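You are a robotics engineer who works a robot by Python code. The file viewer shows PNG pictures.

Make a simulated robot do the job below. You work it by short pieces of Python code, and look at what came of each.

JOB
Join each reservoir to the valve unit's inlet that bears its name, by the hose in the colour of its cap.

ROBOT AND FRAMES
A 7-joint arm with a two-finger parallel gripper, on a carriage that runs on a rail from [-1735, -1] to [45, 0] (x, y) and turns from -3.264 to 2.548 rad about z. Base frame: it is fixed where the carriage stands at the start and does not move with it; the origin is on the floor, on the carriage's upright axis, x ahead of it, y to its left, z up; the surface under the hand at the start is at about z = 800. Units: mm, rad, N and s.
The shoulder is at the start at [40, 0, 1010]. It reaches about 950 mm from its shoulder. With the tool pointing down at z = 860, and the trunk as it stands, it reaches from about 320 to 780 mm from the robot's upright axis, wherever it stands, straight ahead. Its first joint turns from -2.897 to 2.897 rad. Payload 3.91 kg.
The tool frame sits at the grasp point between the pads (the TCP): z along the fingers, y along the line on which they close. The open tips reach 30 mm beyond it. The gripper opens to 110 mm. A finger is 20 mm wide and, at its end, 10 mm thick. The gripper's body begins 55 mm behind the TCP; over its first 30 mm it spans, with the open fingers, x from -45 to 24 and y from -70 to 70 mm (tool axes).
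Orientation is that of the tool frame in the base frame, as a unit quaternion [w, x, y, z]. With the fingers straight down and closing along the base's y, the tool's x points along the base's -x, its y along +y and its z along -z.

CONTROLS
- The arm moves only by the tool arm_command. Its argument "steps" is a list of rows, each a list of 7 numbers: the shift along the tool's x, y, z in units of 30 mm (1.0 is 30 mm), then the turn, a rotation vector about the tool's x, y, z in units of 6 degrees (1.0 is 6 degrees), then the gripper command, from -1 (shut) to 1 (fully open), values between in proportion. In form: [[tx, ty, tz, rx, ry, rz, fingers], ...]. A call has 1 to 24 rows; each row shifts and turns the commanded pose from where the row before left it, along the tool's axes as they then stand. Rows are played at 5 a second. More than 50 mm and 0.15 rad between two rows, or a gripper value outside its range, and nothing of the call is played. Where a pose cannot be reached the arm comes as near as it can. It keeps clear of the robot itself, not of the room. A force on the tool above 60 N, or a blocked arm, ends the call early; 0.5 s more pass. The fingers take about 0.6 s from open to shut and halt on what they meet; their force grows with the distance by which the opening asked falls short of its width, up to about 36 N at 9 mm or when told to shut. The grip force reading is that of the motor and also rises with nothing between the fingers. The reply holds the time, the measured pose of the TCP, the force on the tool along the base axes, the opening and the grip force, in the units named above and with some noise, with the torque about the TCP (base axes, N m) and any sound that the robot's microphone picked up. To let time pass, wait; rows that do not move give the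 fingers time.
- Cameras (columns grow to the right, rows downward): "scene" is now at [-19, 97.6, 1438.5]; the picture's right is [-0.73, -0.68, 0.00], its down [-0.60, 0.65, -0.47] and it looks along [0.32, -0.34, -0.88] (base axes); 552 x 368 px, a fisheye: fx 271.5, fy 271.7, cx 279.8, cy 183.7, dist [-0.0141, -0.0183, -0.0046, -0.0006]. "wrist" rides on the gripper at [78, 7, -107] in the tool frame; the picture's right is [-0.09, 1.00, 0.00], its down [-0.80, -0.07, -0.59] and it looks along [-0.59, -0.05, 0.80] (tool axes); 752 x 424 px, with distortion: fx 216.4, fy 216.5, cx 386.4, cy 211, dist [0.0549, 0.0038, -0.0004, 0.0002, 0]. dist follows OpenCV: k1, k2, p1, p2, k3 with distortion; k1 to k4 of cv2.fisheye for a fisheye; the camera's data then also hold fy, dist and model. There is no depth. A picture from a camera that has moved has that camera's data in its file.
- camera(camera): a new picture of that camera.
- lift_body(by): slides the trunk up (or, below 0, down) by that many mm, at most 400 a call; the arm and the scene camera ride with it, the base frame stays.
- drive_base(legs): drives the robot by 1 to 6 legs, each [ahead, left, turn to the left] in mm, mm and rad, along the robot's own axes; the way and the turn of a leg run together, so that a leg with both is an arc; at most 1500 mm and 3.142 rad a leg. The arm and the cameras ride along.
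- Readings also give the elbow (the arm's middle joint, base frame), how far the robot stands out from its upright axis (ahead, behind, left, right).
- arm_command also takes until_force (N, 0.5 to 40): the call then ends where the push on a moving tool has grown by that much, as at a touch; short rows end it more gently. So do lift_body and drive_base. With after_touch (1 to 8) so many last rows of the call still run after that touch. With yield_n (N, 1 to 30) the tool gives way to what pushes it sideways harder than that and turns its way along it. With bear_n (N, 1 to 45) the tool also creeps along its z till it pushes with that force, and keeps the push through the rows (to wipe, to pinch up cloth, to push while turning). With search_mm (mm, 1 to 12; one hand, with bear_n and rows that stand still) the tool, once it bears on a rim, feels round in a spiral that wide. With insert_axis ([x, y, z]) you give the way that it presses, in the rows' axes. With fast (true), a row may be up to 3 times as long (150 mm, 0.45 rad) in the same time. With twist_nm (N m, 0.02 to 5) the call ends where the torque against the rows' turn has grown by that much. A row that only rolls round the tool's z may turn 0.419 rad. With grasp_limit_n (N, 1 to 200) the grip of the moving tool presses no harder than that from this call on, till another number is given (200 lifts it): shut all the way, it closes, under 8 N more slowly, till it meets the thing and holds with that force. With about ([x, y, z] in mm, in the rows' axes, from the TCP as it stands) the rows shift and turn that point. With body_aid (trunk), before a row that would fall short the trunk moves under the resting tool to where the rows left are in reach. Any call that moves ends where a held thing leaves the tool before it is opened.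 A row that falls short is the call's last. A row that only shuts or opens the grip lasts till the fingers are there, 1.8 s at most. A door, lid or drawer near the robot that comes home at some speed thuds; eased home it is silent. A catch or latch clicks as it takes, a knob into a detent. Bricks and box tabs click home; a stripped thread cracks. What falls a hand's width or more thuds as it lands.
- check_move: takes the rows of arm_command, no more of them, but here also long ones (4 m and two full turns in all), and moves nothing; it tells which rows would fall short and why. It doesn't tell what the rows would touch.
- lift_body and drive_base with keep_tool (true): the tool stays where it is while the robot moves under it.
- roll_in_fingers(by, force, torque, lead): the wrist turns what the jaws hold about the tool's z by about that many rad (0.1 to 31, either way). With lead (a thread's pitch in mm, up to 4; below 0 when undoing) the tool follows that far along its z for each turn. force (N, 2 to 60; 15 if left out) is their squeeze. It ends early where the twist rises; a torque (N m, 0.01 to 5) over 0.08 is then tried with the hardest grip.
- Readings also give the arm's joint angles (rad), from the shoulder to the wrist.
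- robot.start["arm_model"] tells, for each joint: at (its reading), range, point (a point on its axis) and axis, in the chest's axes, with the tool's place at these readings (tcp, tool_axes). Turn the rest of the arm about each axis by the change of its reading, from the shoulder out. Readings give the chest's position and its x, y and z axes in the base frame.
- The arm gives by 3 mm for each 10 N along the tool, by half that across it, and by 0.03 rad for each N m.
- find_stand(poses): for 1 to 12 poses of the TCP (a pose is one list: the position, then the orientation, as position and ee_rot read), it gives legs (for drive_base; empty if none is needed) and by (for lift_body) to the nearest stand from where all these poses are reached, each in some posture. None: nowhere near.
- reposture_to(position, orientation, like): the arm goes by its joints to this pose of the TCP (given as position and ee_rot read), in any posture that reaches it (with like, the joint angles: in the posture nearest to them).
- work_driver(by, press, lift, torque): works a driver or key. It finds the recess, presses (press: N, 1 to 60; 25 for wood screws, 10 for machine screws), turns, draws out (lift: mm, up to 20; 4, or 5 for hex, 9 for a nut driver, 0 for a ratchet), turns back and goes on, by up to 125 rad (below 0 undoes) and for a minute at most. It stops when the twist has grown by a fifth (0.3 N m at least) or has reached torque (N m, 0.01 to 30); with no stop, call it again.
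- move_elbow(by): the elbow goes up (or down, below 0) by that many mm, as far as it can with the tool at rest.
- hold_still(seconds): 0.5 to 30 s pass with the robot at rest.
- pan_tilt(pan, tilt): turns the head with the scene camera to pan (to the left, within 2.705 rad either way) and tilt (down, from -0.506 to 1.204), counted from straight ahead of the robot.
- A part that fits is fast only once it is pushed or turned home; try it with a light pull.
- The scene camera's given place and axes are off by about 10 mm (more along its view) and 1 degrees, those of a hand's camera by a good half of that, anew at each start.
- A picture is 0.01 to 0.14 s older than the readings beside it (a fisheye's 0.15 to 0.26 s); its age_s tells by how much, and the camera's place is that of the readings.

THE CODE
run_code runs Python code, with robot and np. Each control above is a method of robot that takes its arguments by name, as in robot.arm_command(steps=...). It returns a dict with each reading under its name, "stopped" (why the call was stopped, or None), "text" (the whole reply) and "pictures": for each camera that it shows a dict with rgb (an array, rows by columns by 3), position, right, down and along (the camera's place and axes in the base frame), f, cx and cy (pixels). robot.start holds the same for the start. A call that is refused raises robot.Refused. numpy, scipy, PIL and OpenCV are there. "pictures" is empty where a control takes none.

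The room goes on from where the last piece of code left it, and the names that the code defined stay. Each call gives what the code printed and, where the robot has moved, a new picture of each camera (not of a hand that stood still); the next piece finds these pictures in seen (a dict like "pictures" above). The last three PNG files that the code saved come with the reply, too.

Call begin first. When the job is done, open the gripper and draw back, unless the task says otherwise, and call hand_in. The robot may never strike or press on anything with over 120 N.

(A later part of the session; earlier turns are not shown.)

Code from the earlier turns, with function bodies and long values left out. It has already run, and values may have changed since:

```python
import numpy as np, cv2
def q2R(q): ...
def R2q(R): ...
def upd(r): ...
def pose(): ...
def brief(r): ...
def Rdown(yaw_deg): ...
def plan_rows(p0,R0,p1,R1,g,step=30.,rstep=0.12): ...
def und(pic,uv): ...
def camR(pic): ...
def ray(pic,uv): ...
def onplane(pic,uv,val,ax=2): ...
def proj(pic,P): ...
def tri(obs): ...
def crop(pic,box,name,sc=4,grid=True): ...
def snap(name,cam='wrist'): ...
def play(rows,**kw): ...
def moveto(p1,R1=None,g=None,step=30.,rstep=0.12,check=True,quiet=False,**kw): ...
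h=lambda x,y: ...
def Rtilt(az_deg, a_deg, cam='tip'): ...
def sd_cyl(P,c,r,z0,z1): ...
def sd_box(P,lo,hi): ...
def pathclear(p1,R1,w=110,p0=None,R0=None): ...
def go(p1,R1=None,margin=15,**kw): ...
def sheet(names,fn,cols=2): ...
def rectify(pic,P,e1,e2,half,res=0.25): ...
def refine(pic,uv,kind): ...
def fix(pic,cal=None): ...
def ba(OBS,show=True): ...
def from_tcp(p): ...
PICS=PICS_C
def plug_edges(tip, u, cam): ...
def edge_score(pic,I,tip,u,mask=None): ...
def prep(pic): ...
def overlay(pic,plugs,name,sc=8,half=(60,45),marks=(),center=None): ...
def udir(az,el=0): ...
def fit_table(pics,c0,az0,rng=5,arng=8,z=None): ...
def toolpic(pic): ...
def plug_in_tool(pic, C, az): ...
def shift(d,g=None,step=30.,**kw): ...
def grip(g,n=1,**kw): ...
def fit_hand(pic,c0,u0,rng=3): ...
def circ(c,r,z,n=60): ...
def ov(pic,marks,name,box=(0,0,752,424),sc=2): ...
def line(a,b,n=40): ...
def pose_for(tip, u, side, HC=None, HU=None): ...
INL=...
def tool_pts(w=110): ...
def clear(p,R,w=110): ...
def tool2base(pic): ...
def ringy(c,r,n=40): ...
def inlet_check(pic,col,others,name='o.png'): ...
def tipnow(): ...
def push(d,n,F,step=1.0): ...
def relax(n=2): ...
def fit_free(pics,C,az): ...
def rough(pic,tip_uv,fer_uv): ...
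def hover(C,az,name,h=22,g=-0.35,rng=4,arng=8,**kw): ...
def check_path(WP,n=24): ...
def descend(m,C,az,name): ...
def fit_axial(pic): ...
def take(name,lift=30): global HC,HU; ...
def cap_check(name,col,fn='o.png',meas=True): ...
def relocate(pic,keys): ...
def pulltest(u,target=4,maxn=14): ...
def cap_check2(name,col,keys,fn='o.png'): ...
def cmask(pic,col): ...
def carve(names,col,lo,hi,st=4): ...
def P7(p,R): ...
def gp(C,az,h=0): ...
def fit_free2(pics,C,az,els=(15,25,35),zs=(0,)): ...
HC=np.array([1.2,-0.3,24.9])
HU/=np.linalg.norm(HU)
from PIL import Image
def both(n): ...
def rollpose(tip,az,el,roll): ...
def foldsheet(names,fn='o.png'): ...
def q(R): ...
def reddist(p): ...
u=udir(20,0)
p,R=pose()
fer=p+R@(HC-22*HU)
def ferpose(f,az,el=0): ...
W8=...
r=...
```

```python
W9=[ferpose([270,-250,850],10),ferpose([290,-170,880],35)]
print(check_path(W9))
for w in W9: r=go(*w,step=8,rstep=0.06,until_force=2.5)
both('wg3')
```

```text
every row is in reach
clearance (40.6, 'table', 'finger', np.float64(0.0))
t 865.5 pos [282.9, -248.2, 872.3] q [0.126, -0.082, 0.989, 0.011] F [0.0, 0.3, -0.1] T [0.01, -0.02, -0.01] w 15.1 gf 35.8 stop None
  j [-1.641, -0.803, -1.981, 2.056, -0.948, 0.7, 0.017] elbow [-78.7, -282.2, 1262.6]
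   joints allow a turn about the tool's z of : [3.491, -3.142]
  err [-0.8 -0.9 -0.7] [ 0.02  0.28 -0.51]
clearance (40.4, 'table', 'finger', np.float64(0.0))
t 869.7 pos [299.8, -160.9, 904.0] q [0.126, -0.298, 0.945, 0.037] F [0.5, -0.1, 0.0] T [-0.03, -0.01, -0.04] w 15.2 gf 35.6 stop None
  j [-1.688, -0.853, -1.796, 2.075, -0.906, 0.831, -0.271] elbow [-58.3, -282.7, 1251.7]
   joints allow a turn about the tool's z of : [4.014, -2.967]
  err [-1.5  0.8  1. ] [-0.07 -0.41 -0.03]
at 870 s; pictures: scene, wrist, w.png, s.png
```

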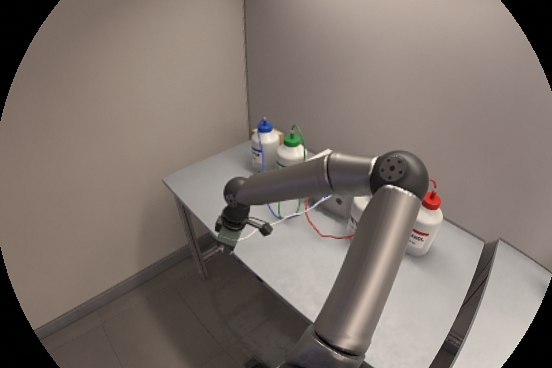

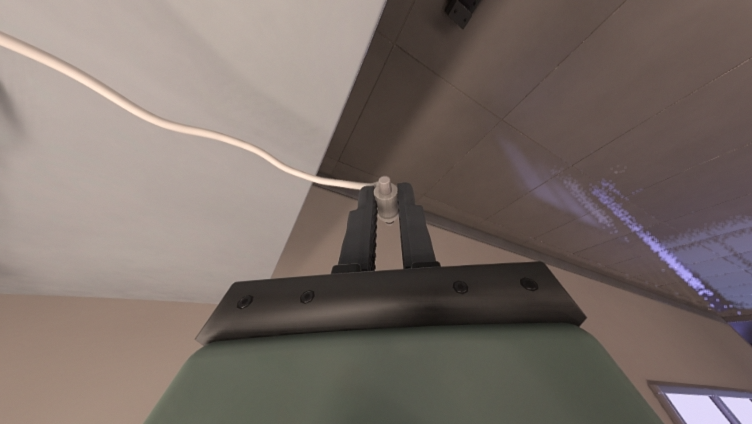

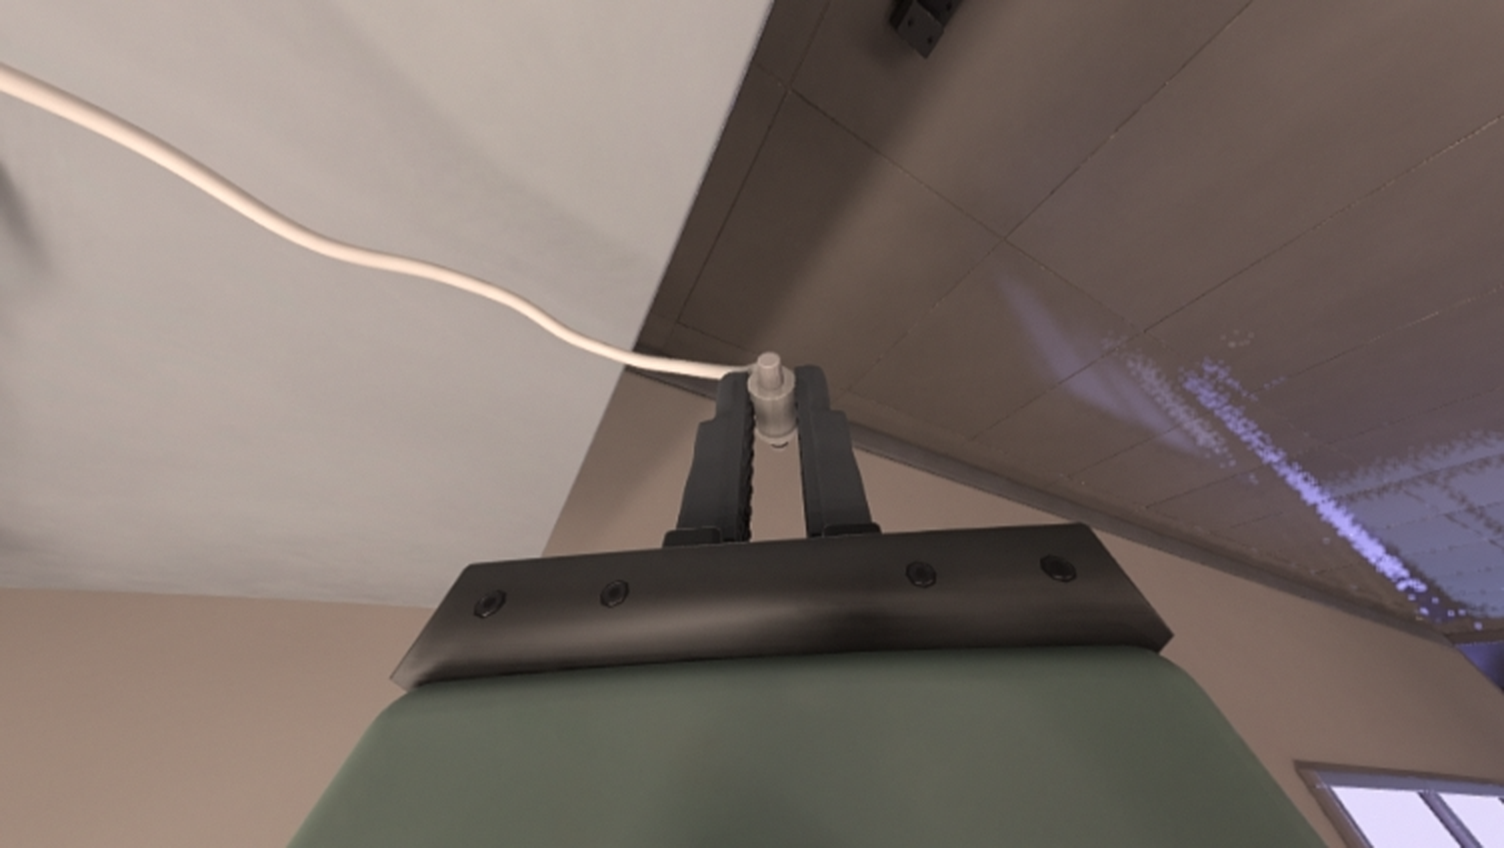

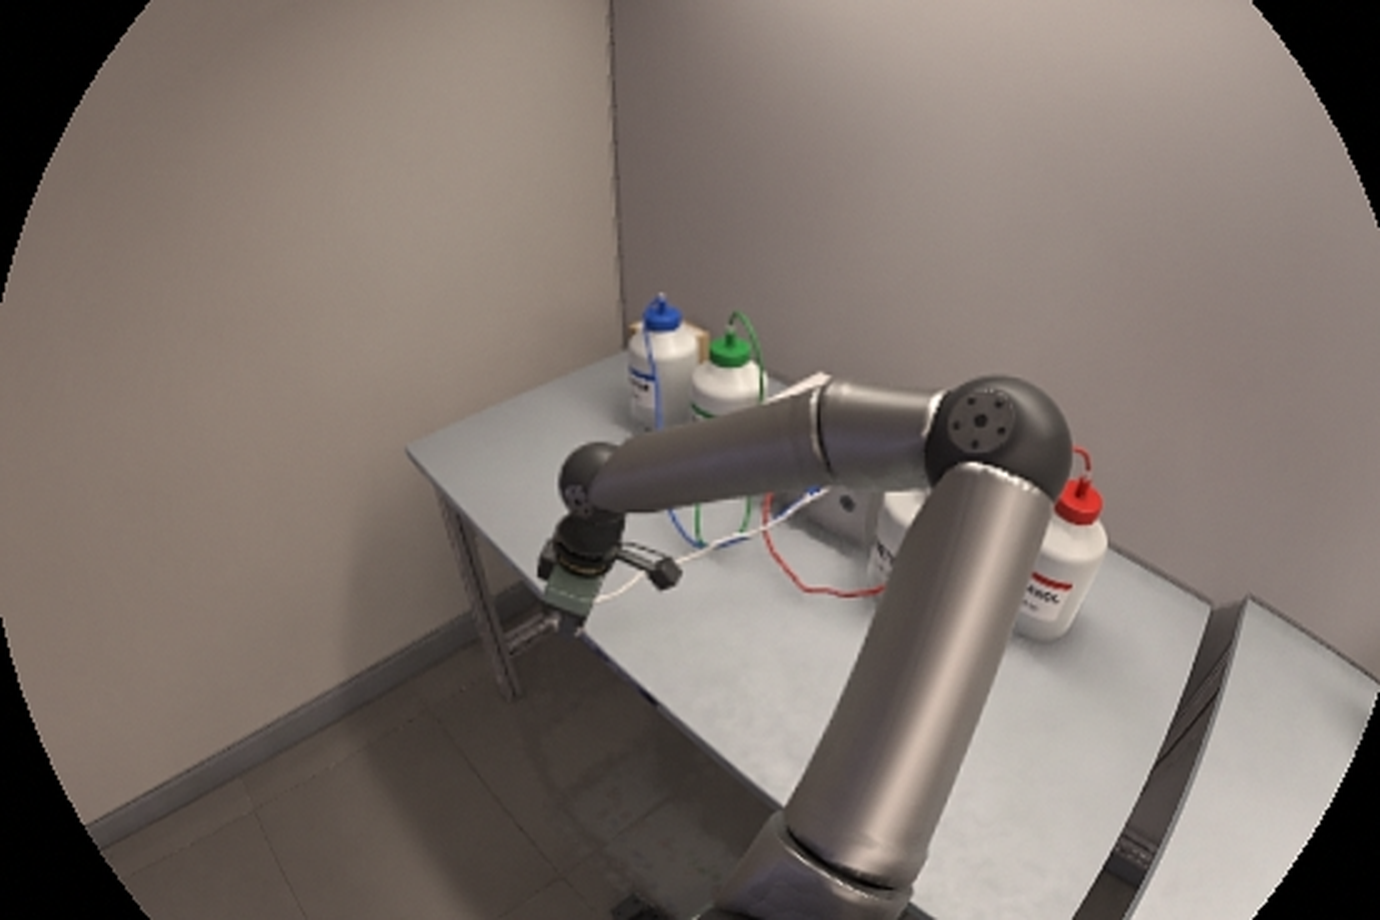

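```python
r=upd(robot.move_elbow(by=100))
W9=[ferpose([170,-230,850],40),ferpose([190,-275,818],30),ferpose([350,-280,818],10)]
print(check_path(W9))
for w in W9: r=go(*w,step=10,rstep=0.06,margin=7,quiet=True)
brief(r)
both('wg4')
```

```text
every row is in reach
t 879.8 pos [364.2, -277.0, 841.9] q [0.126, -0.088, 0.988, 0.012] F [0.0, 1.3, 0.2] T [0.02, -0.02, 0.03] w 15.1 gf 36.3 stop None
  j [-1.958, -0.85, -2.285, 1.77, -0.738, 0.658, -0.194] elbow [10.8, -269.2, 1237.5]
   joints allow a turn about the tool's z of : [3.491, -3.142]
at 880 s; pictures: scene, wrist, w.png, s.png
```

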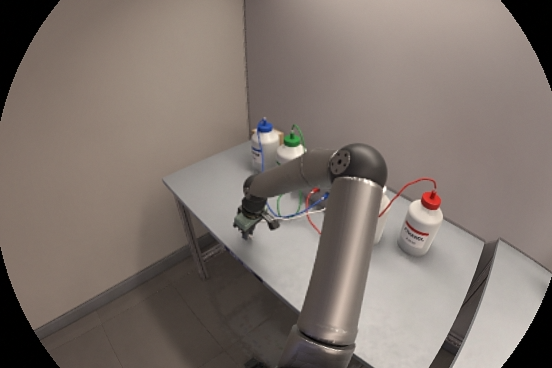

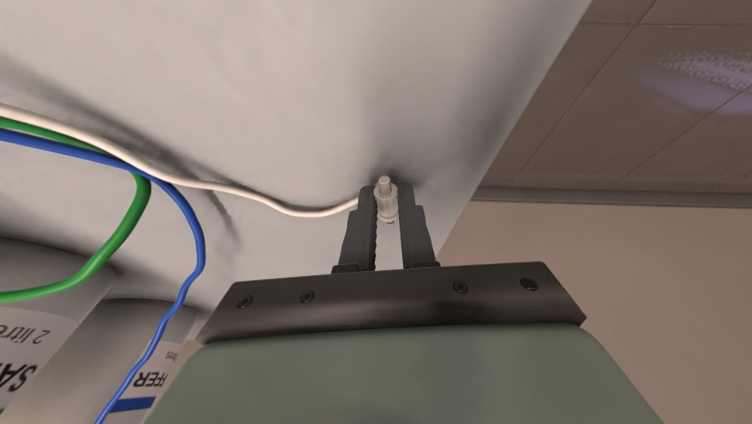

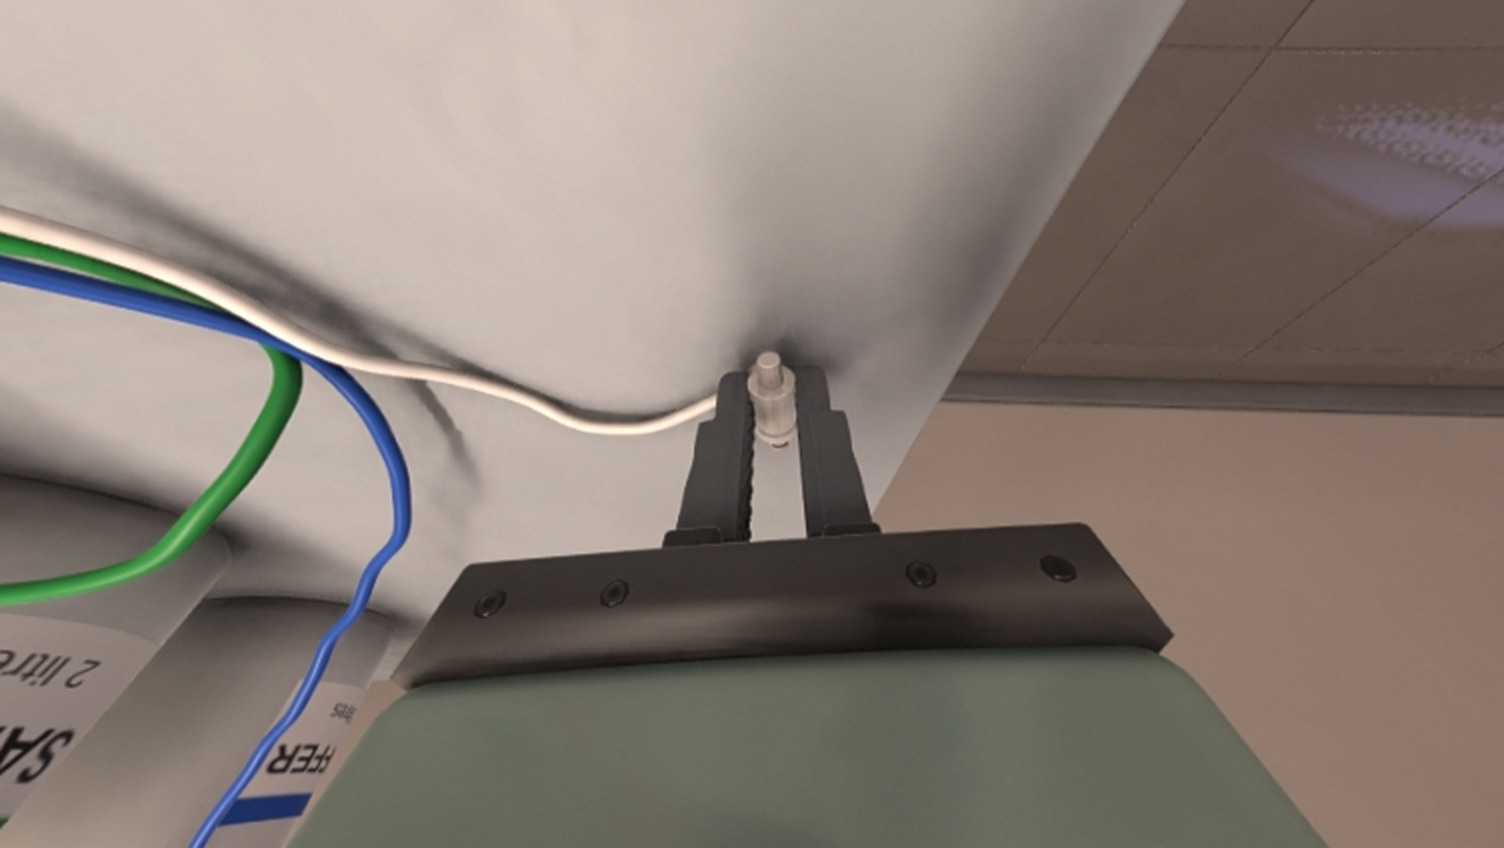

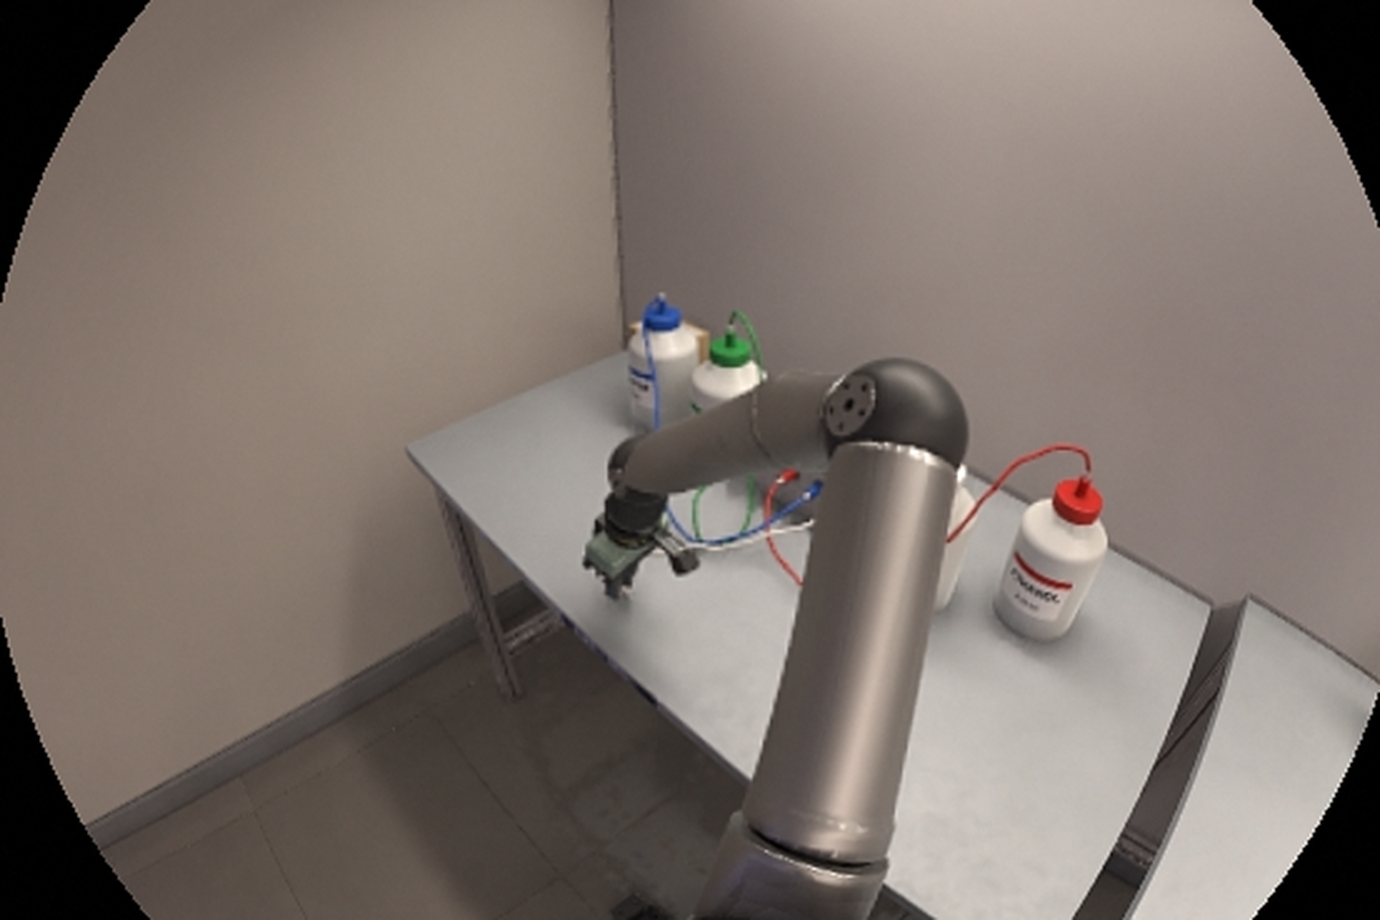

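```python
W10=[ferpose([250,-260,890],-10),ferpose([160,-310,900],-55),ferpose([185,-400,905],-85)]
print(check_path(W10))
for w in W10: r=go(*w,step=10,rstep=0.06,quiet=True)
brief(r)
both('wg5')
```

```text
every row is in reach
Traceback (most recent call last):
  File "code154", line 3, in <module>
    for w in W10: r=go(*w,step=10,rstep=0.06,quiet=True)
                    ~~^^^^^^^^^^^^^^^^^^^^^^^^^^^^^^^^^^
  File "code6", line 41, in go
    if c[0]<margin: raise RuntimeError('clearance %s'%(c,))
                    ^^^^^^^^^^^^^^^^^^^^^^^^^^^^^^^^^^^^^^^
RuntimeError: clearance (10.0, 'table', 'finger', np.float64(0.0))
at 880 s; pictures: scene, wrist
```

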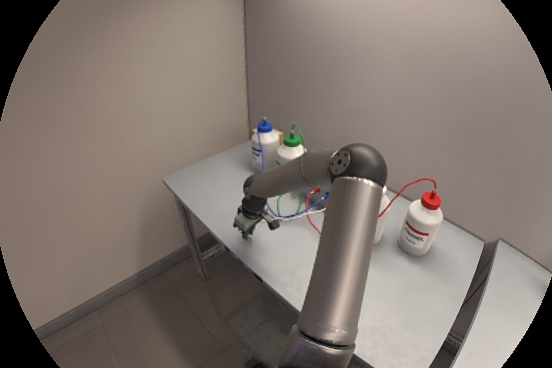

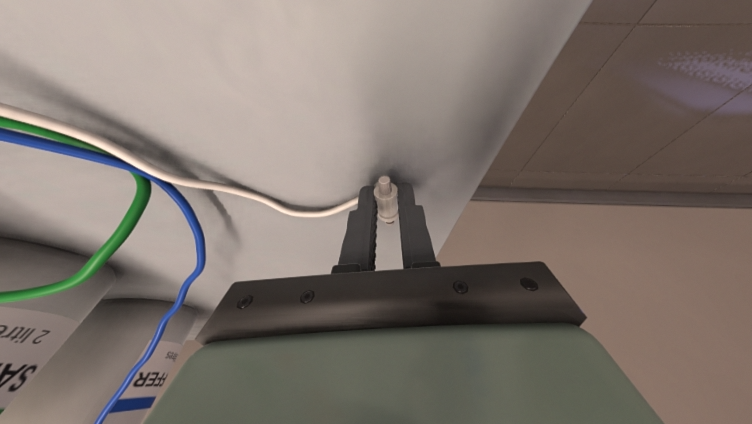

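```python
shift([-10,5,40],step=10)
W10=[ferpose([260,-260,930],5,10),ferpose([170,-320,935],-55,10),ferpose([185,-400,910],-85)]
print(check_path(W10))
for i,w in enumerate(W10):
    r=go(*w,step=10,rstep=0.06,quiet=True); snap('wg5_%d'%i)
brief(r)
both('wg5'); sheet(['wg5_0','wg5_1'],'o.png')
```

```text
every row is in reach
t 890.5 pos [187.2, -415.2, 931.4] q [0.092, 0.672, 0.73, -0.087] F [0.5, 0.9, -0.6] T [0.01, -0.03, 0.03] w 15.1 gf 35.7 stop None
  j [-1.567, -0.585, -2.211, 1.895, -0.876, 0.86, 1.293] elbow [-99.9, -228.8, 1314.7]
   joints allow a turn about the tool's z of : [1.92, -4.538]
at 891 s; pictures: scene, wrist, w.png, s.png, o.png
```

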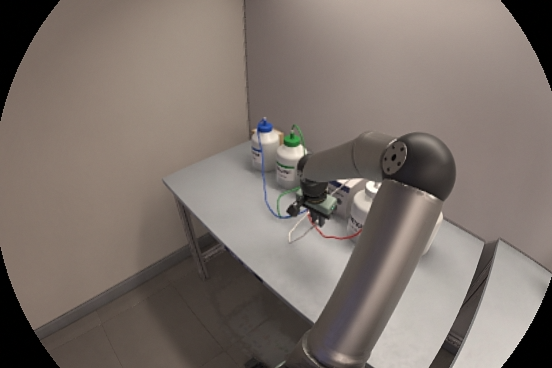

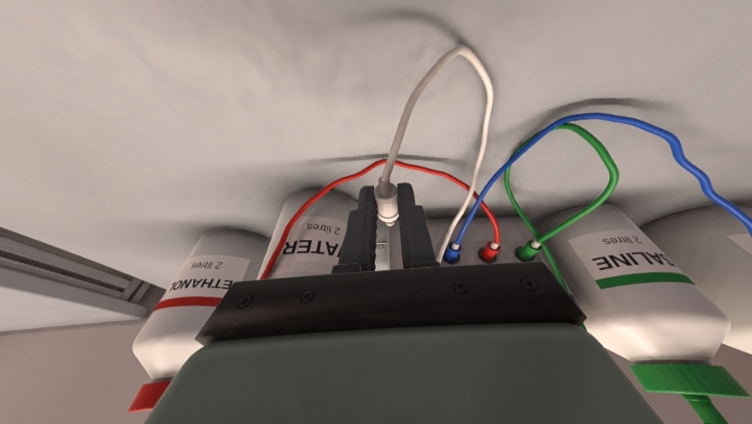

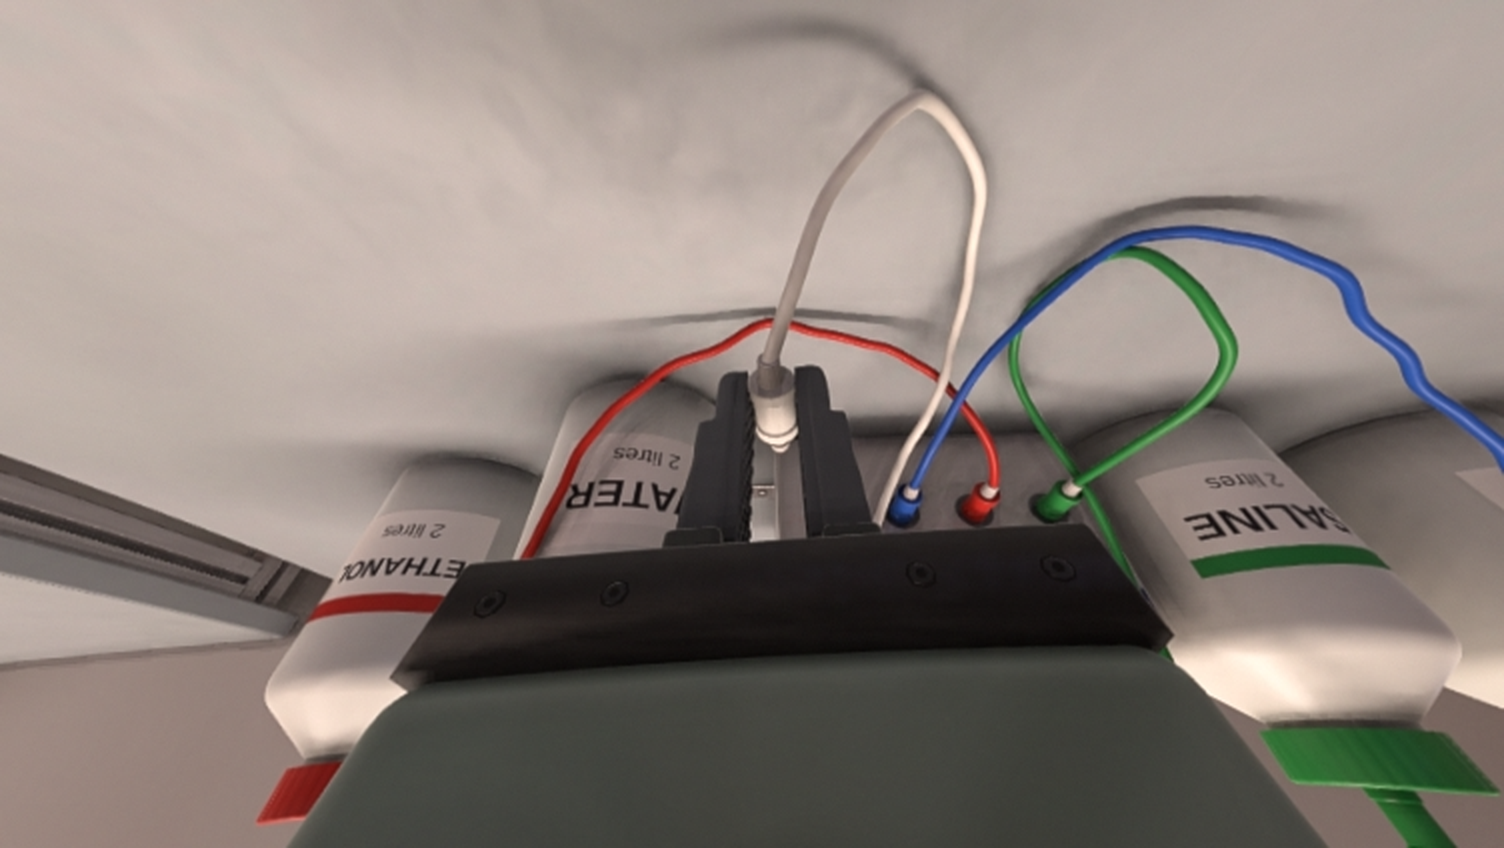

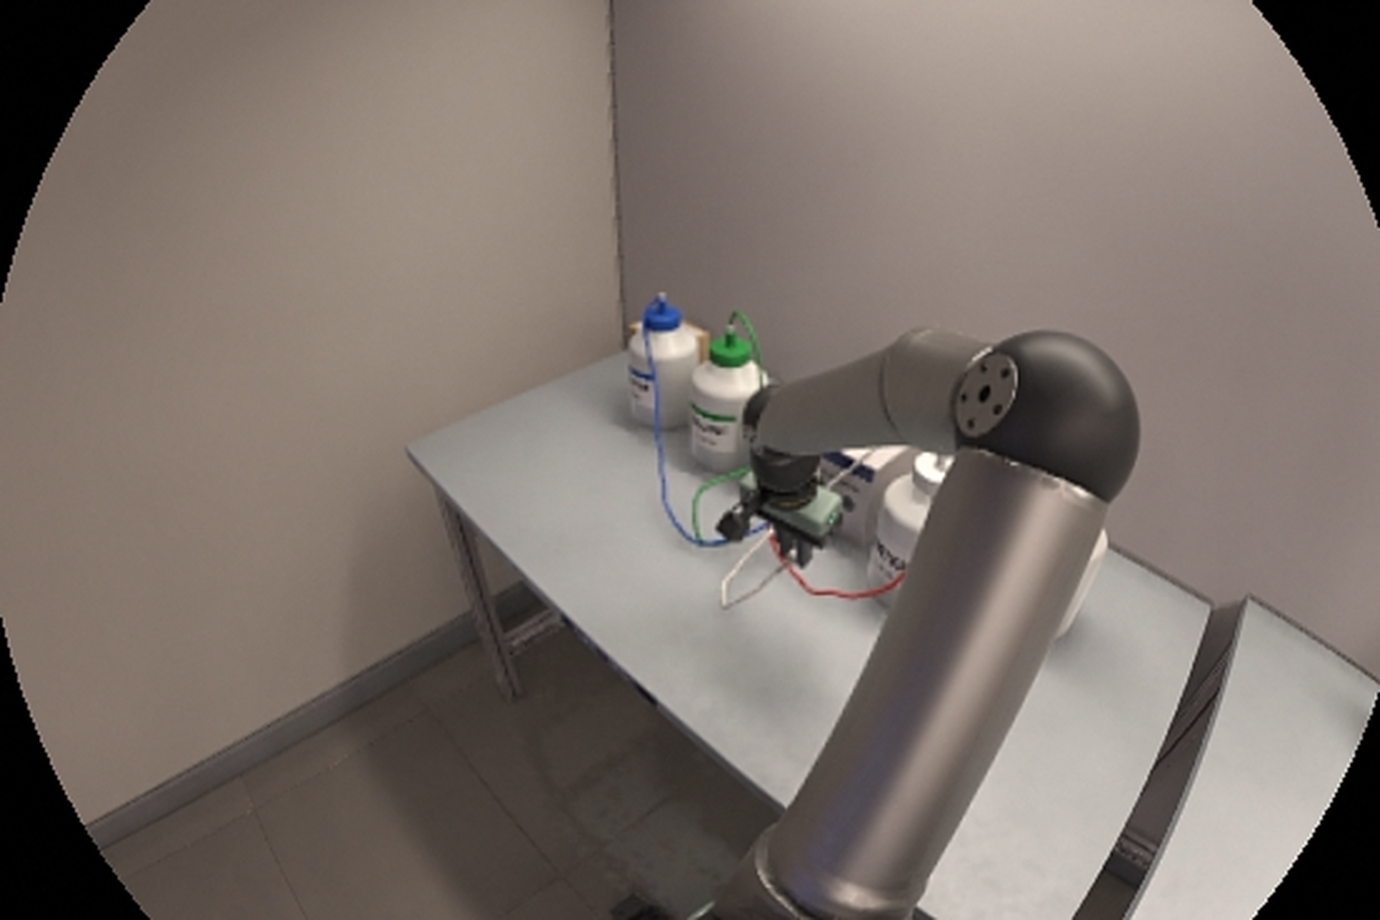

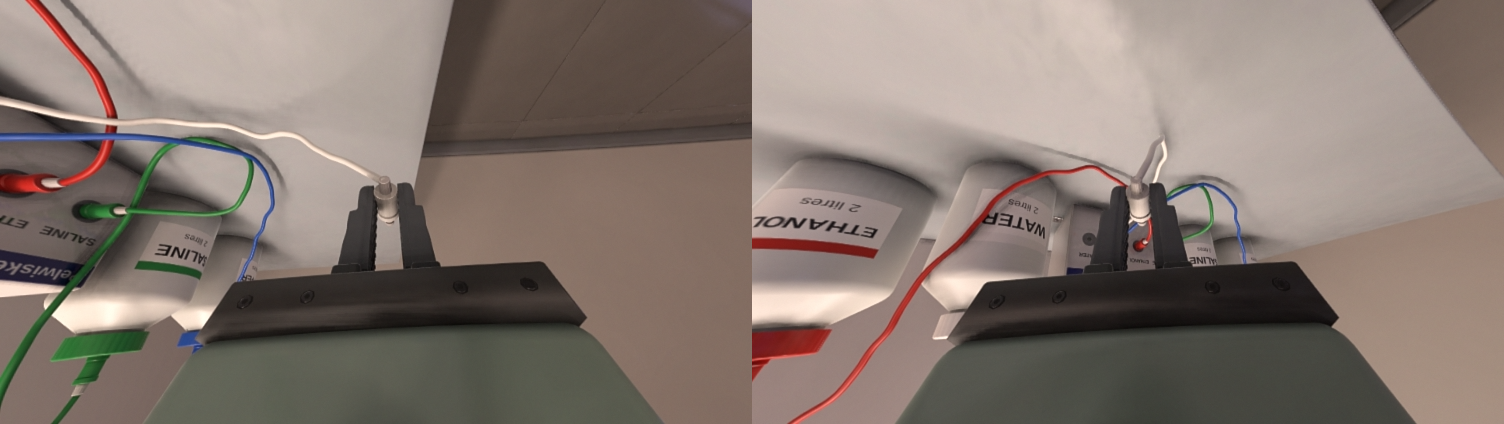

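```python
go(*ferpose([180,-405,905],-85,32),step=10,rstep=0.06,quiet=True); snap('wg6a')
go(*ferpose([175,-410,905],-115,32),step=10,rstep=0.06,quiet=True); snap('wg6b')
Image.fromarray(PICS['wg6a']['rgb']).resize((1504,848),Image.LANCZOS).save('w.png')
Image.fromarray(PICS['wg6b']['rgb']).resize((1504,848),Image.LANCZOS).save('o.png')
```

```text
at 895 s; pictures: scene, wrist, w.png, o.png
```

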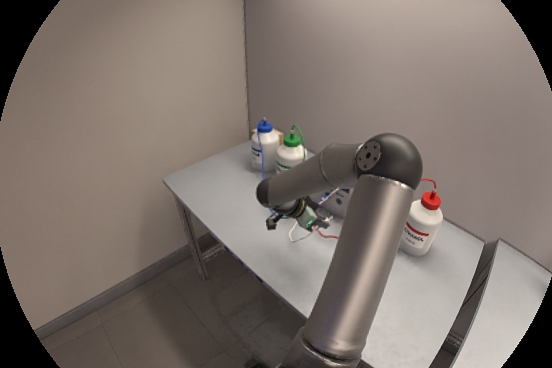

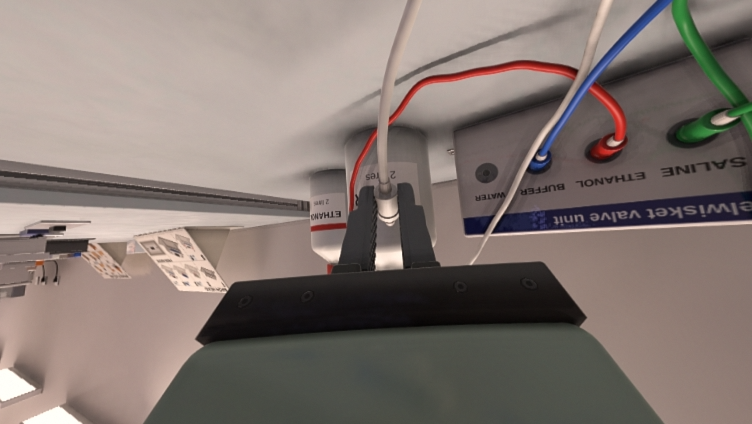

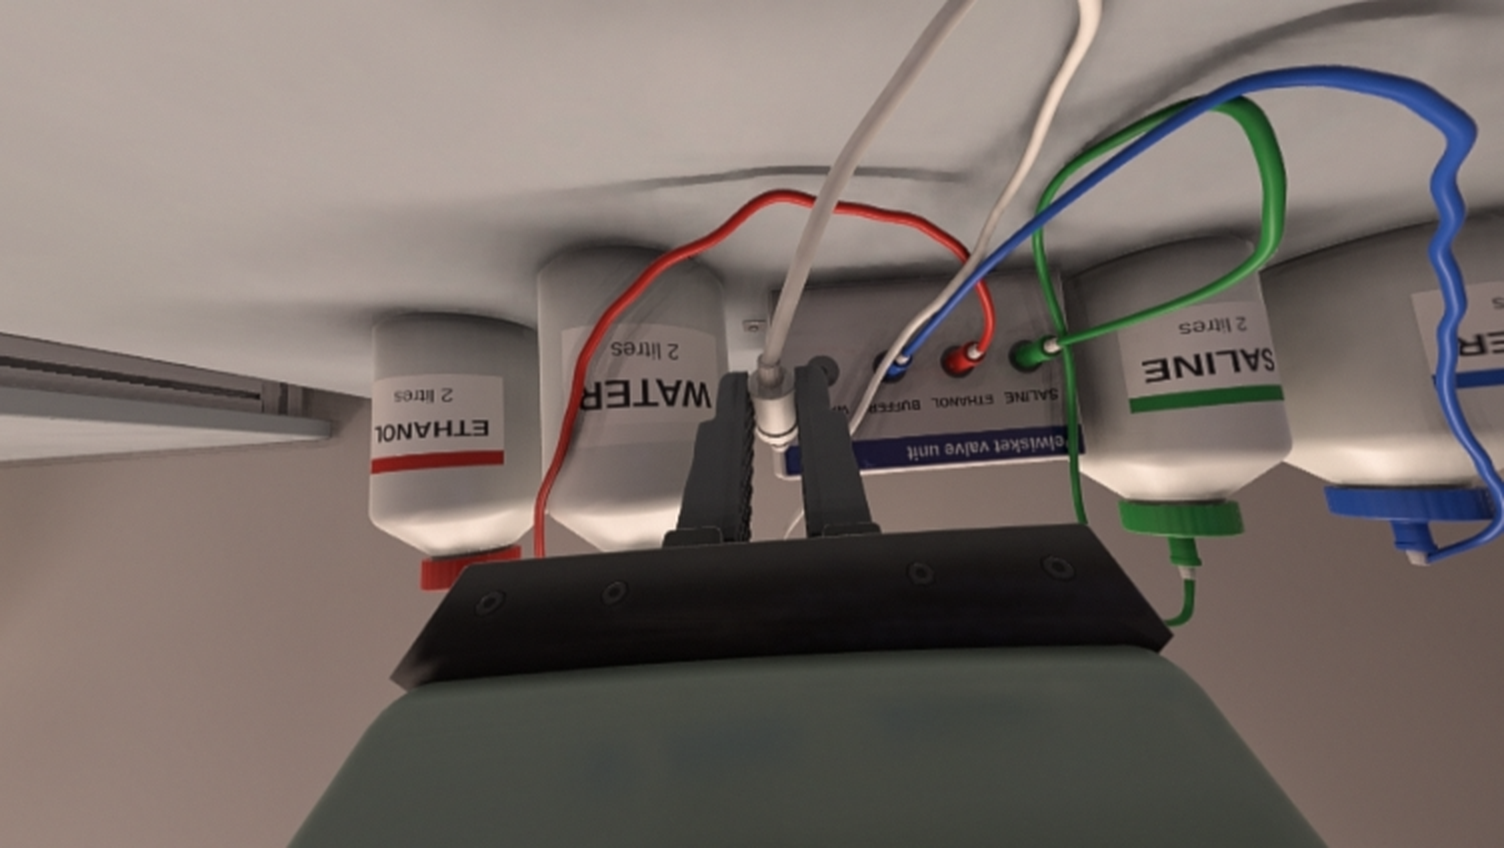

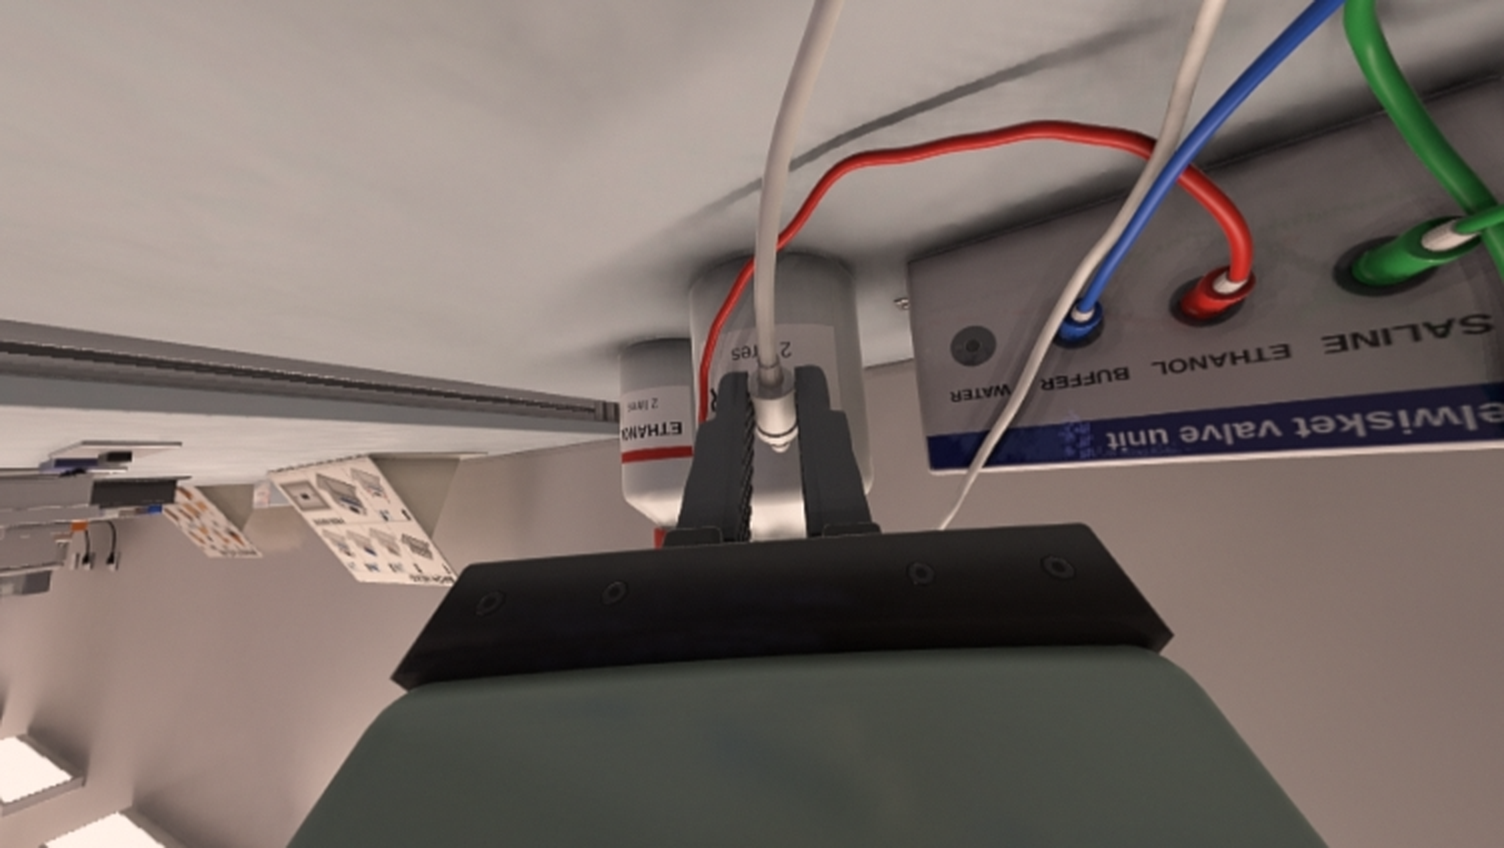

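```python
def tri_curve(pa,Ua,pb,Ub):
    Ub=np.array(Ub,float); t=np.linspace(0,len(Ub)-1,400); Bd=np.column_stack([np.interp(t,np.arange(len(Ub)),Ub[:,k]) for k in(0,1)])
    db=ray(pb,Bd); out=[]
    for u in Ua:
        da=ray(pa,u)[0]; w=pb['position']-pa['position']; n=np.cross(da,db); n/=np.linalg.norm(n,axis=1)[:,None]
        i=np.argmin(abs(n@w)); s=np.linalg.lstsq(np.column_stack([da,-db[i]]),w,rcond=None)[0]
        out.append(list(pa['position']+s[0]*da)+[abs(n[i]@w)])
    return np.array(out)
pa=fix(PICS['wg6a']);pb=fix(PICS['wg6b']); print(pa['position'].round(0),pb['position'].round(0))
Ua=np.array([(1000,205),(975,262),(935,305),(897,345),(870,395),(853,430),(800,515)])/2
Ub=np.array([(1207,10),(1190,70),(1165,150),(1130,210),(1090,265),(1060,310),(1030,370),(1000,430),(970,485),(943,528)])/2
print(tri_curve(pa,Ua,pb,Ub).round(1))
go(*ferpose([185,-410,905],-88,0),step=10,rstep=0.06,quiet=True)
print(clear(*pose_for(INL['white']+[0,-14,0],[0,-1,0],[0,0,1]),w=16)[:3])
p_,R_=pose_for(INL['white']+[0,-14,0],[0,-1,0],[0,0,1])
for pt in([-45,0,-55],[-45,0,-85],[-50,0,-110],[-10,0,-55],[-10,0,0],[-10,0,30]): print(pt,(p_+R_@np.array(pt)).round(0))
```

```text
[ 173. -266.  941.] [ 238. -288.  941.]
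[[ 2.976e+02 -4.631e+02  8.236e+02  0.000e+00]
 [ 2.944e+02 -4.841e+02  8.410e+02  1.000e-01]
 [ 2.871e+02 -5.199e+02  8.496e+02  1.000e-01]
 [ 2.737e+02 -5.549e+02  8.632e+02  1.000e-01]
 [ 2.545e+02 -5.653e+02  8.948e+02  2.000e-01]
 [ 2.406e+02 -5.674e+02  9.183e+02  4.000e-01]
 [ 2.012e+02 -6.016e+02  9.774e+02  2.000e-01]]
[(4.7, 'unit', 'finger'), (17.6, 'white', 'body'), (60.4, 'table', 'finger')]
[-45, 0, -55] [ 228. -597.  957.]
[-45, 0, -85] [ 228. -590.  986.]
[-50, 0, -110] [ 228. -588. 1011.]
[-10, 0, -55] [ 228. -564.  948.]
[-10, 0, 0] [ 228. -578.  895.]
[-10, 0, 30] [ 228. -585.  866.]
at 898 s; pictures: scene, wrist
```

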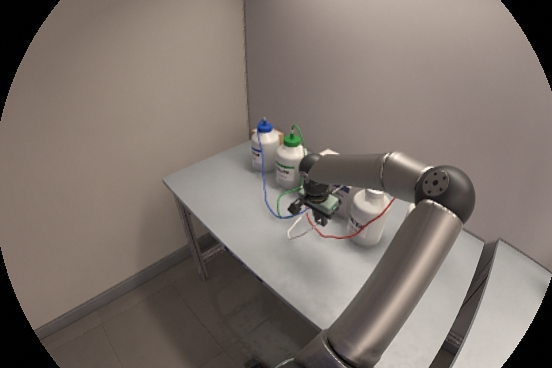

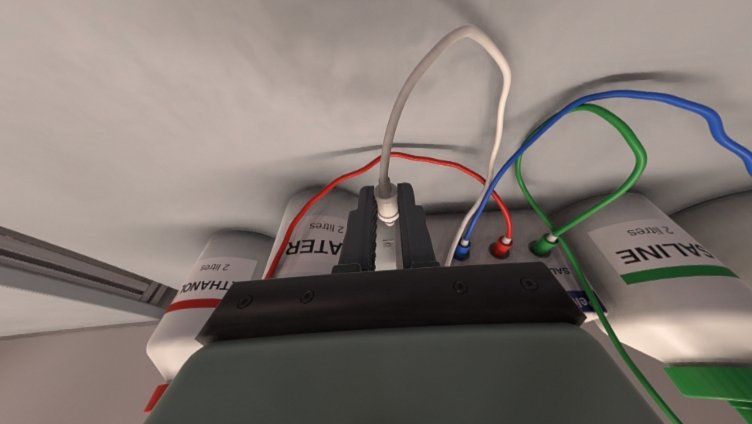

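```python
print(check_path([pose_for(INL['white']+[0,110,30],[0,-1,0],[0,0,1]),pose_for(INL['white']+[0,30,0],[0,-1,0],[0,0,1]),pose_for(INL['white']+[0,-18,0],[0,-1,0],[0,0,1])]))
go(*pose_for(INL['white']+[0,110,30],[0,-1,0],[0,0,1]),step=10,rstep=0.06,quiet=True)
r=go(*pose_for(INL['white']+[0,32,0],[0,-1,0],[0,0,1]),step=8,rstep=0.06)
f=snap('wi1'); print(fit_axial(f))
e=inlet_check(fix(f),'white',['white'])
both('wi1b')
```

```text
every row is in reach
clearance (21.3, 'white', 'body', np.float64(1.0))
t 902.2 pos [228.0, -522.3, 892.1] q [0.092, 0.7, 0.702, -0.092] F [0.6, -0.1, -1.1] T [0.01, 0.01, 0.02] w 15.1 gf 36.3 stop None
  j [-1.585, -1.019, -2.044, 1.491, -1.21, 1.148, 1.349] elbow [-91.8, -330.0, 1191.8]
   joints allow a turn about the tool's z of : [1.745, -4.363]
  err [ 0.2 -0.3 -0.2] [-0.15  0.02  0.16]
axial 0.4 5.82
[-1.28672936 -0.3        24.1021783 ]
white [-0.1  0.   1.1] 13.2
tip - inlet (picture) [ 0.3 29.7 -1.2] axis [ 0.003 -1.     0.003]
at 902 s; pictures: scene, wrist, o.png, w.png, s.png
```

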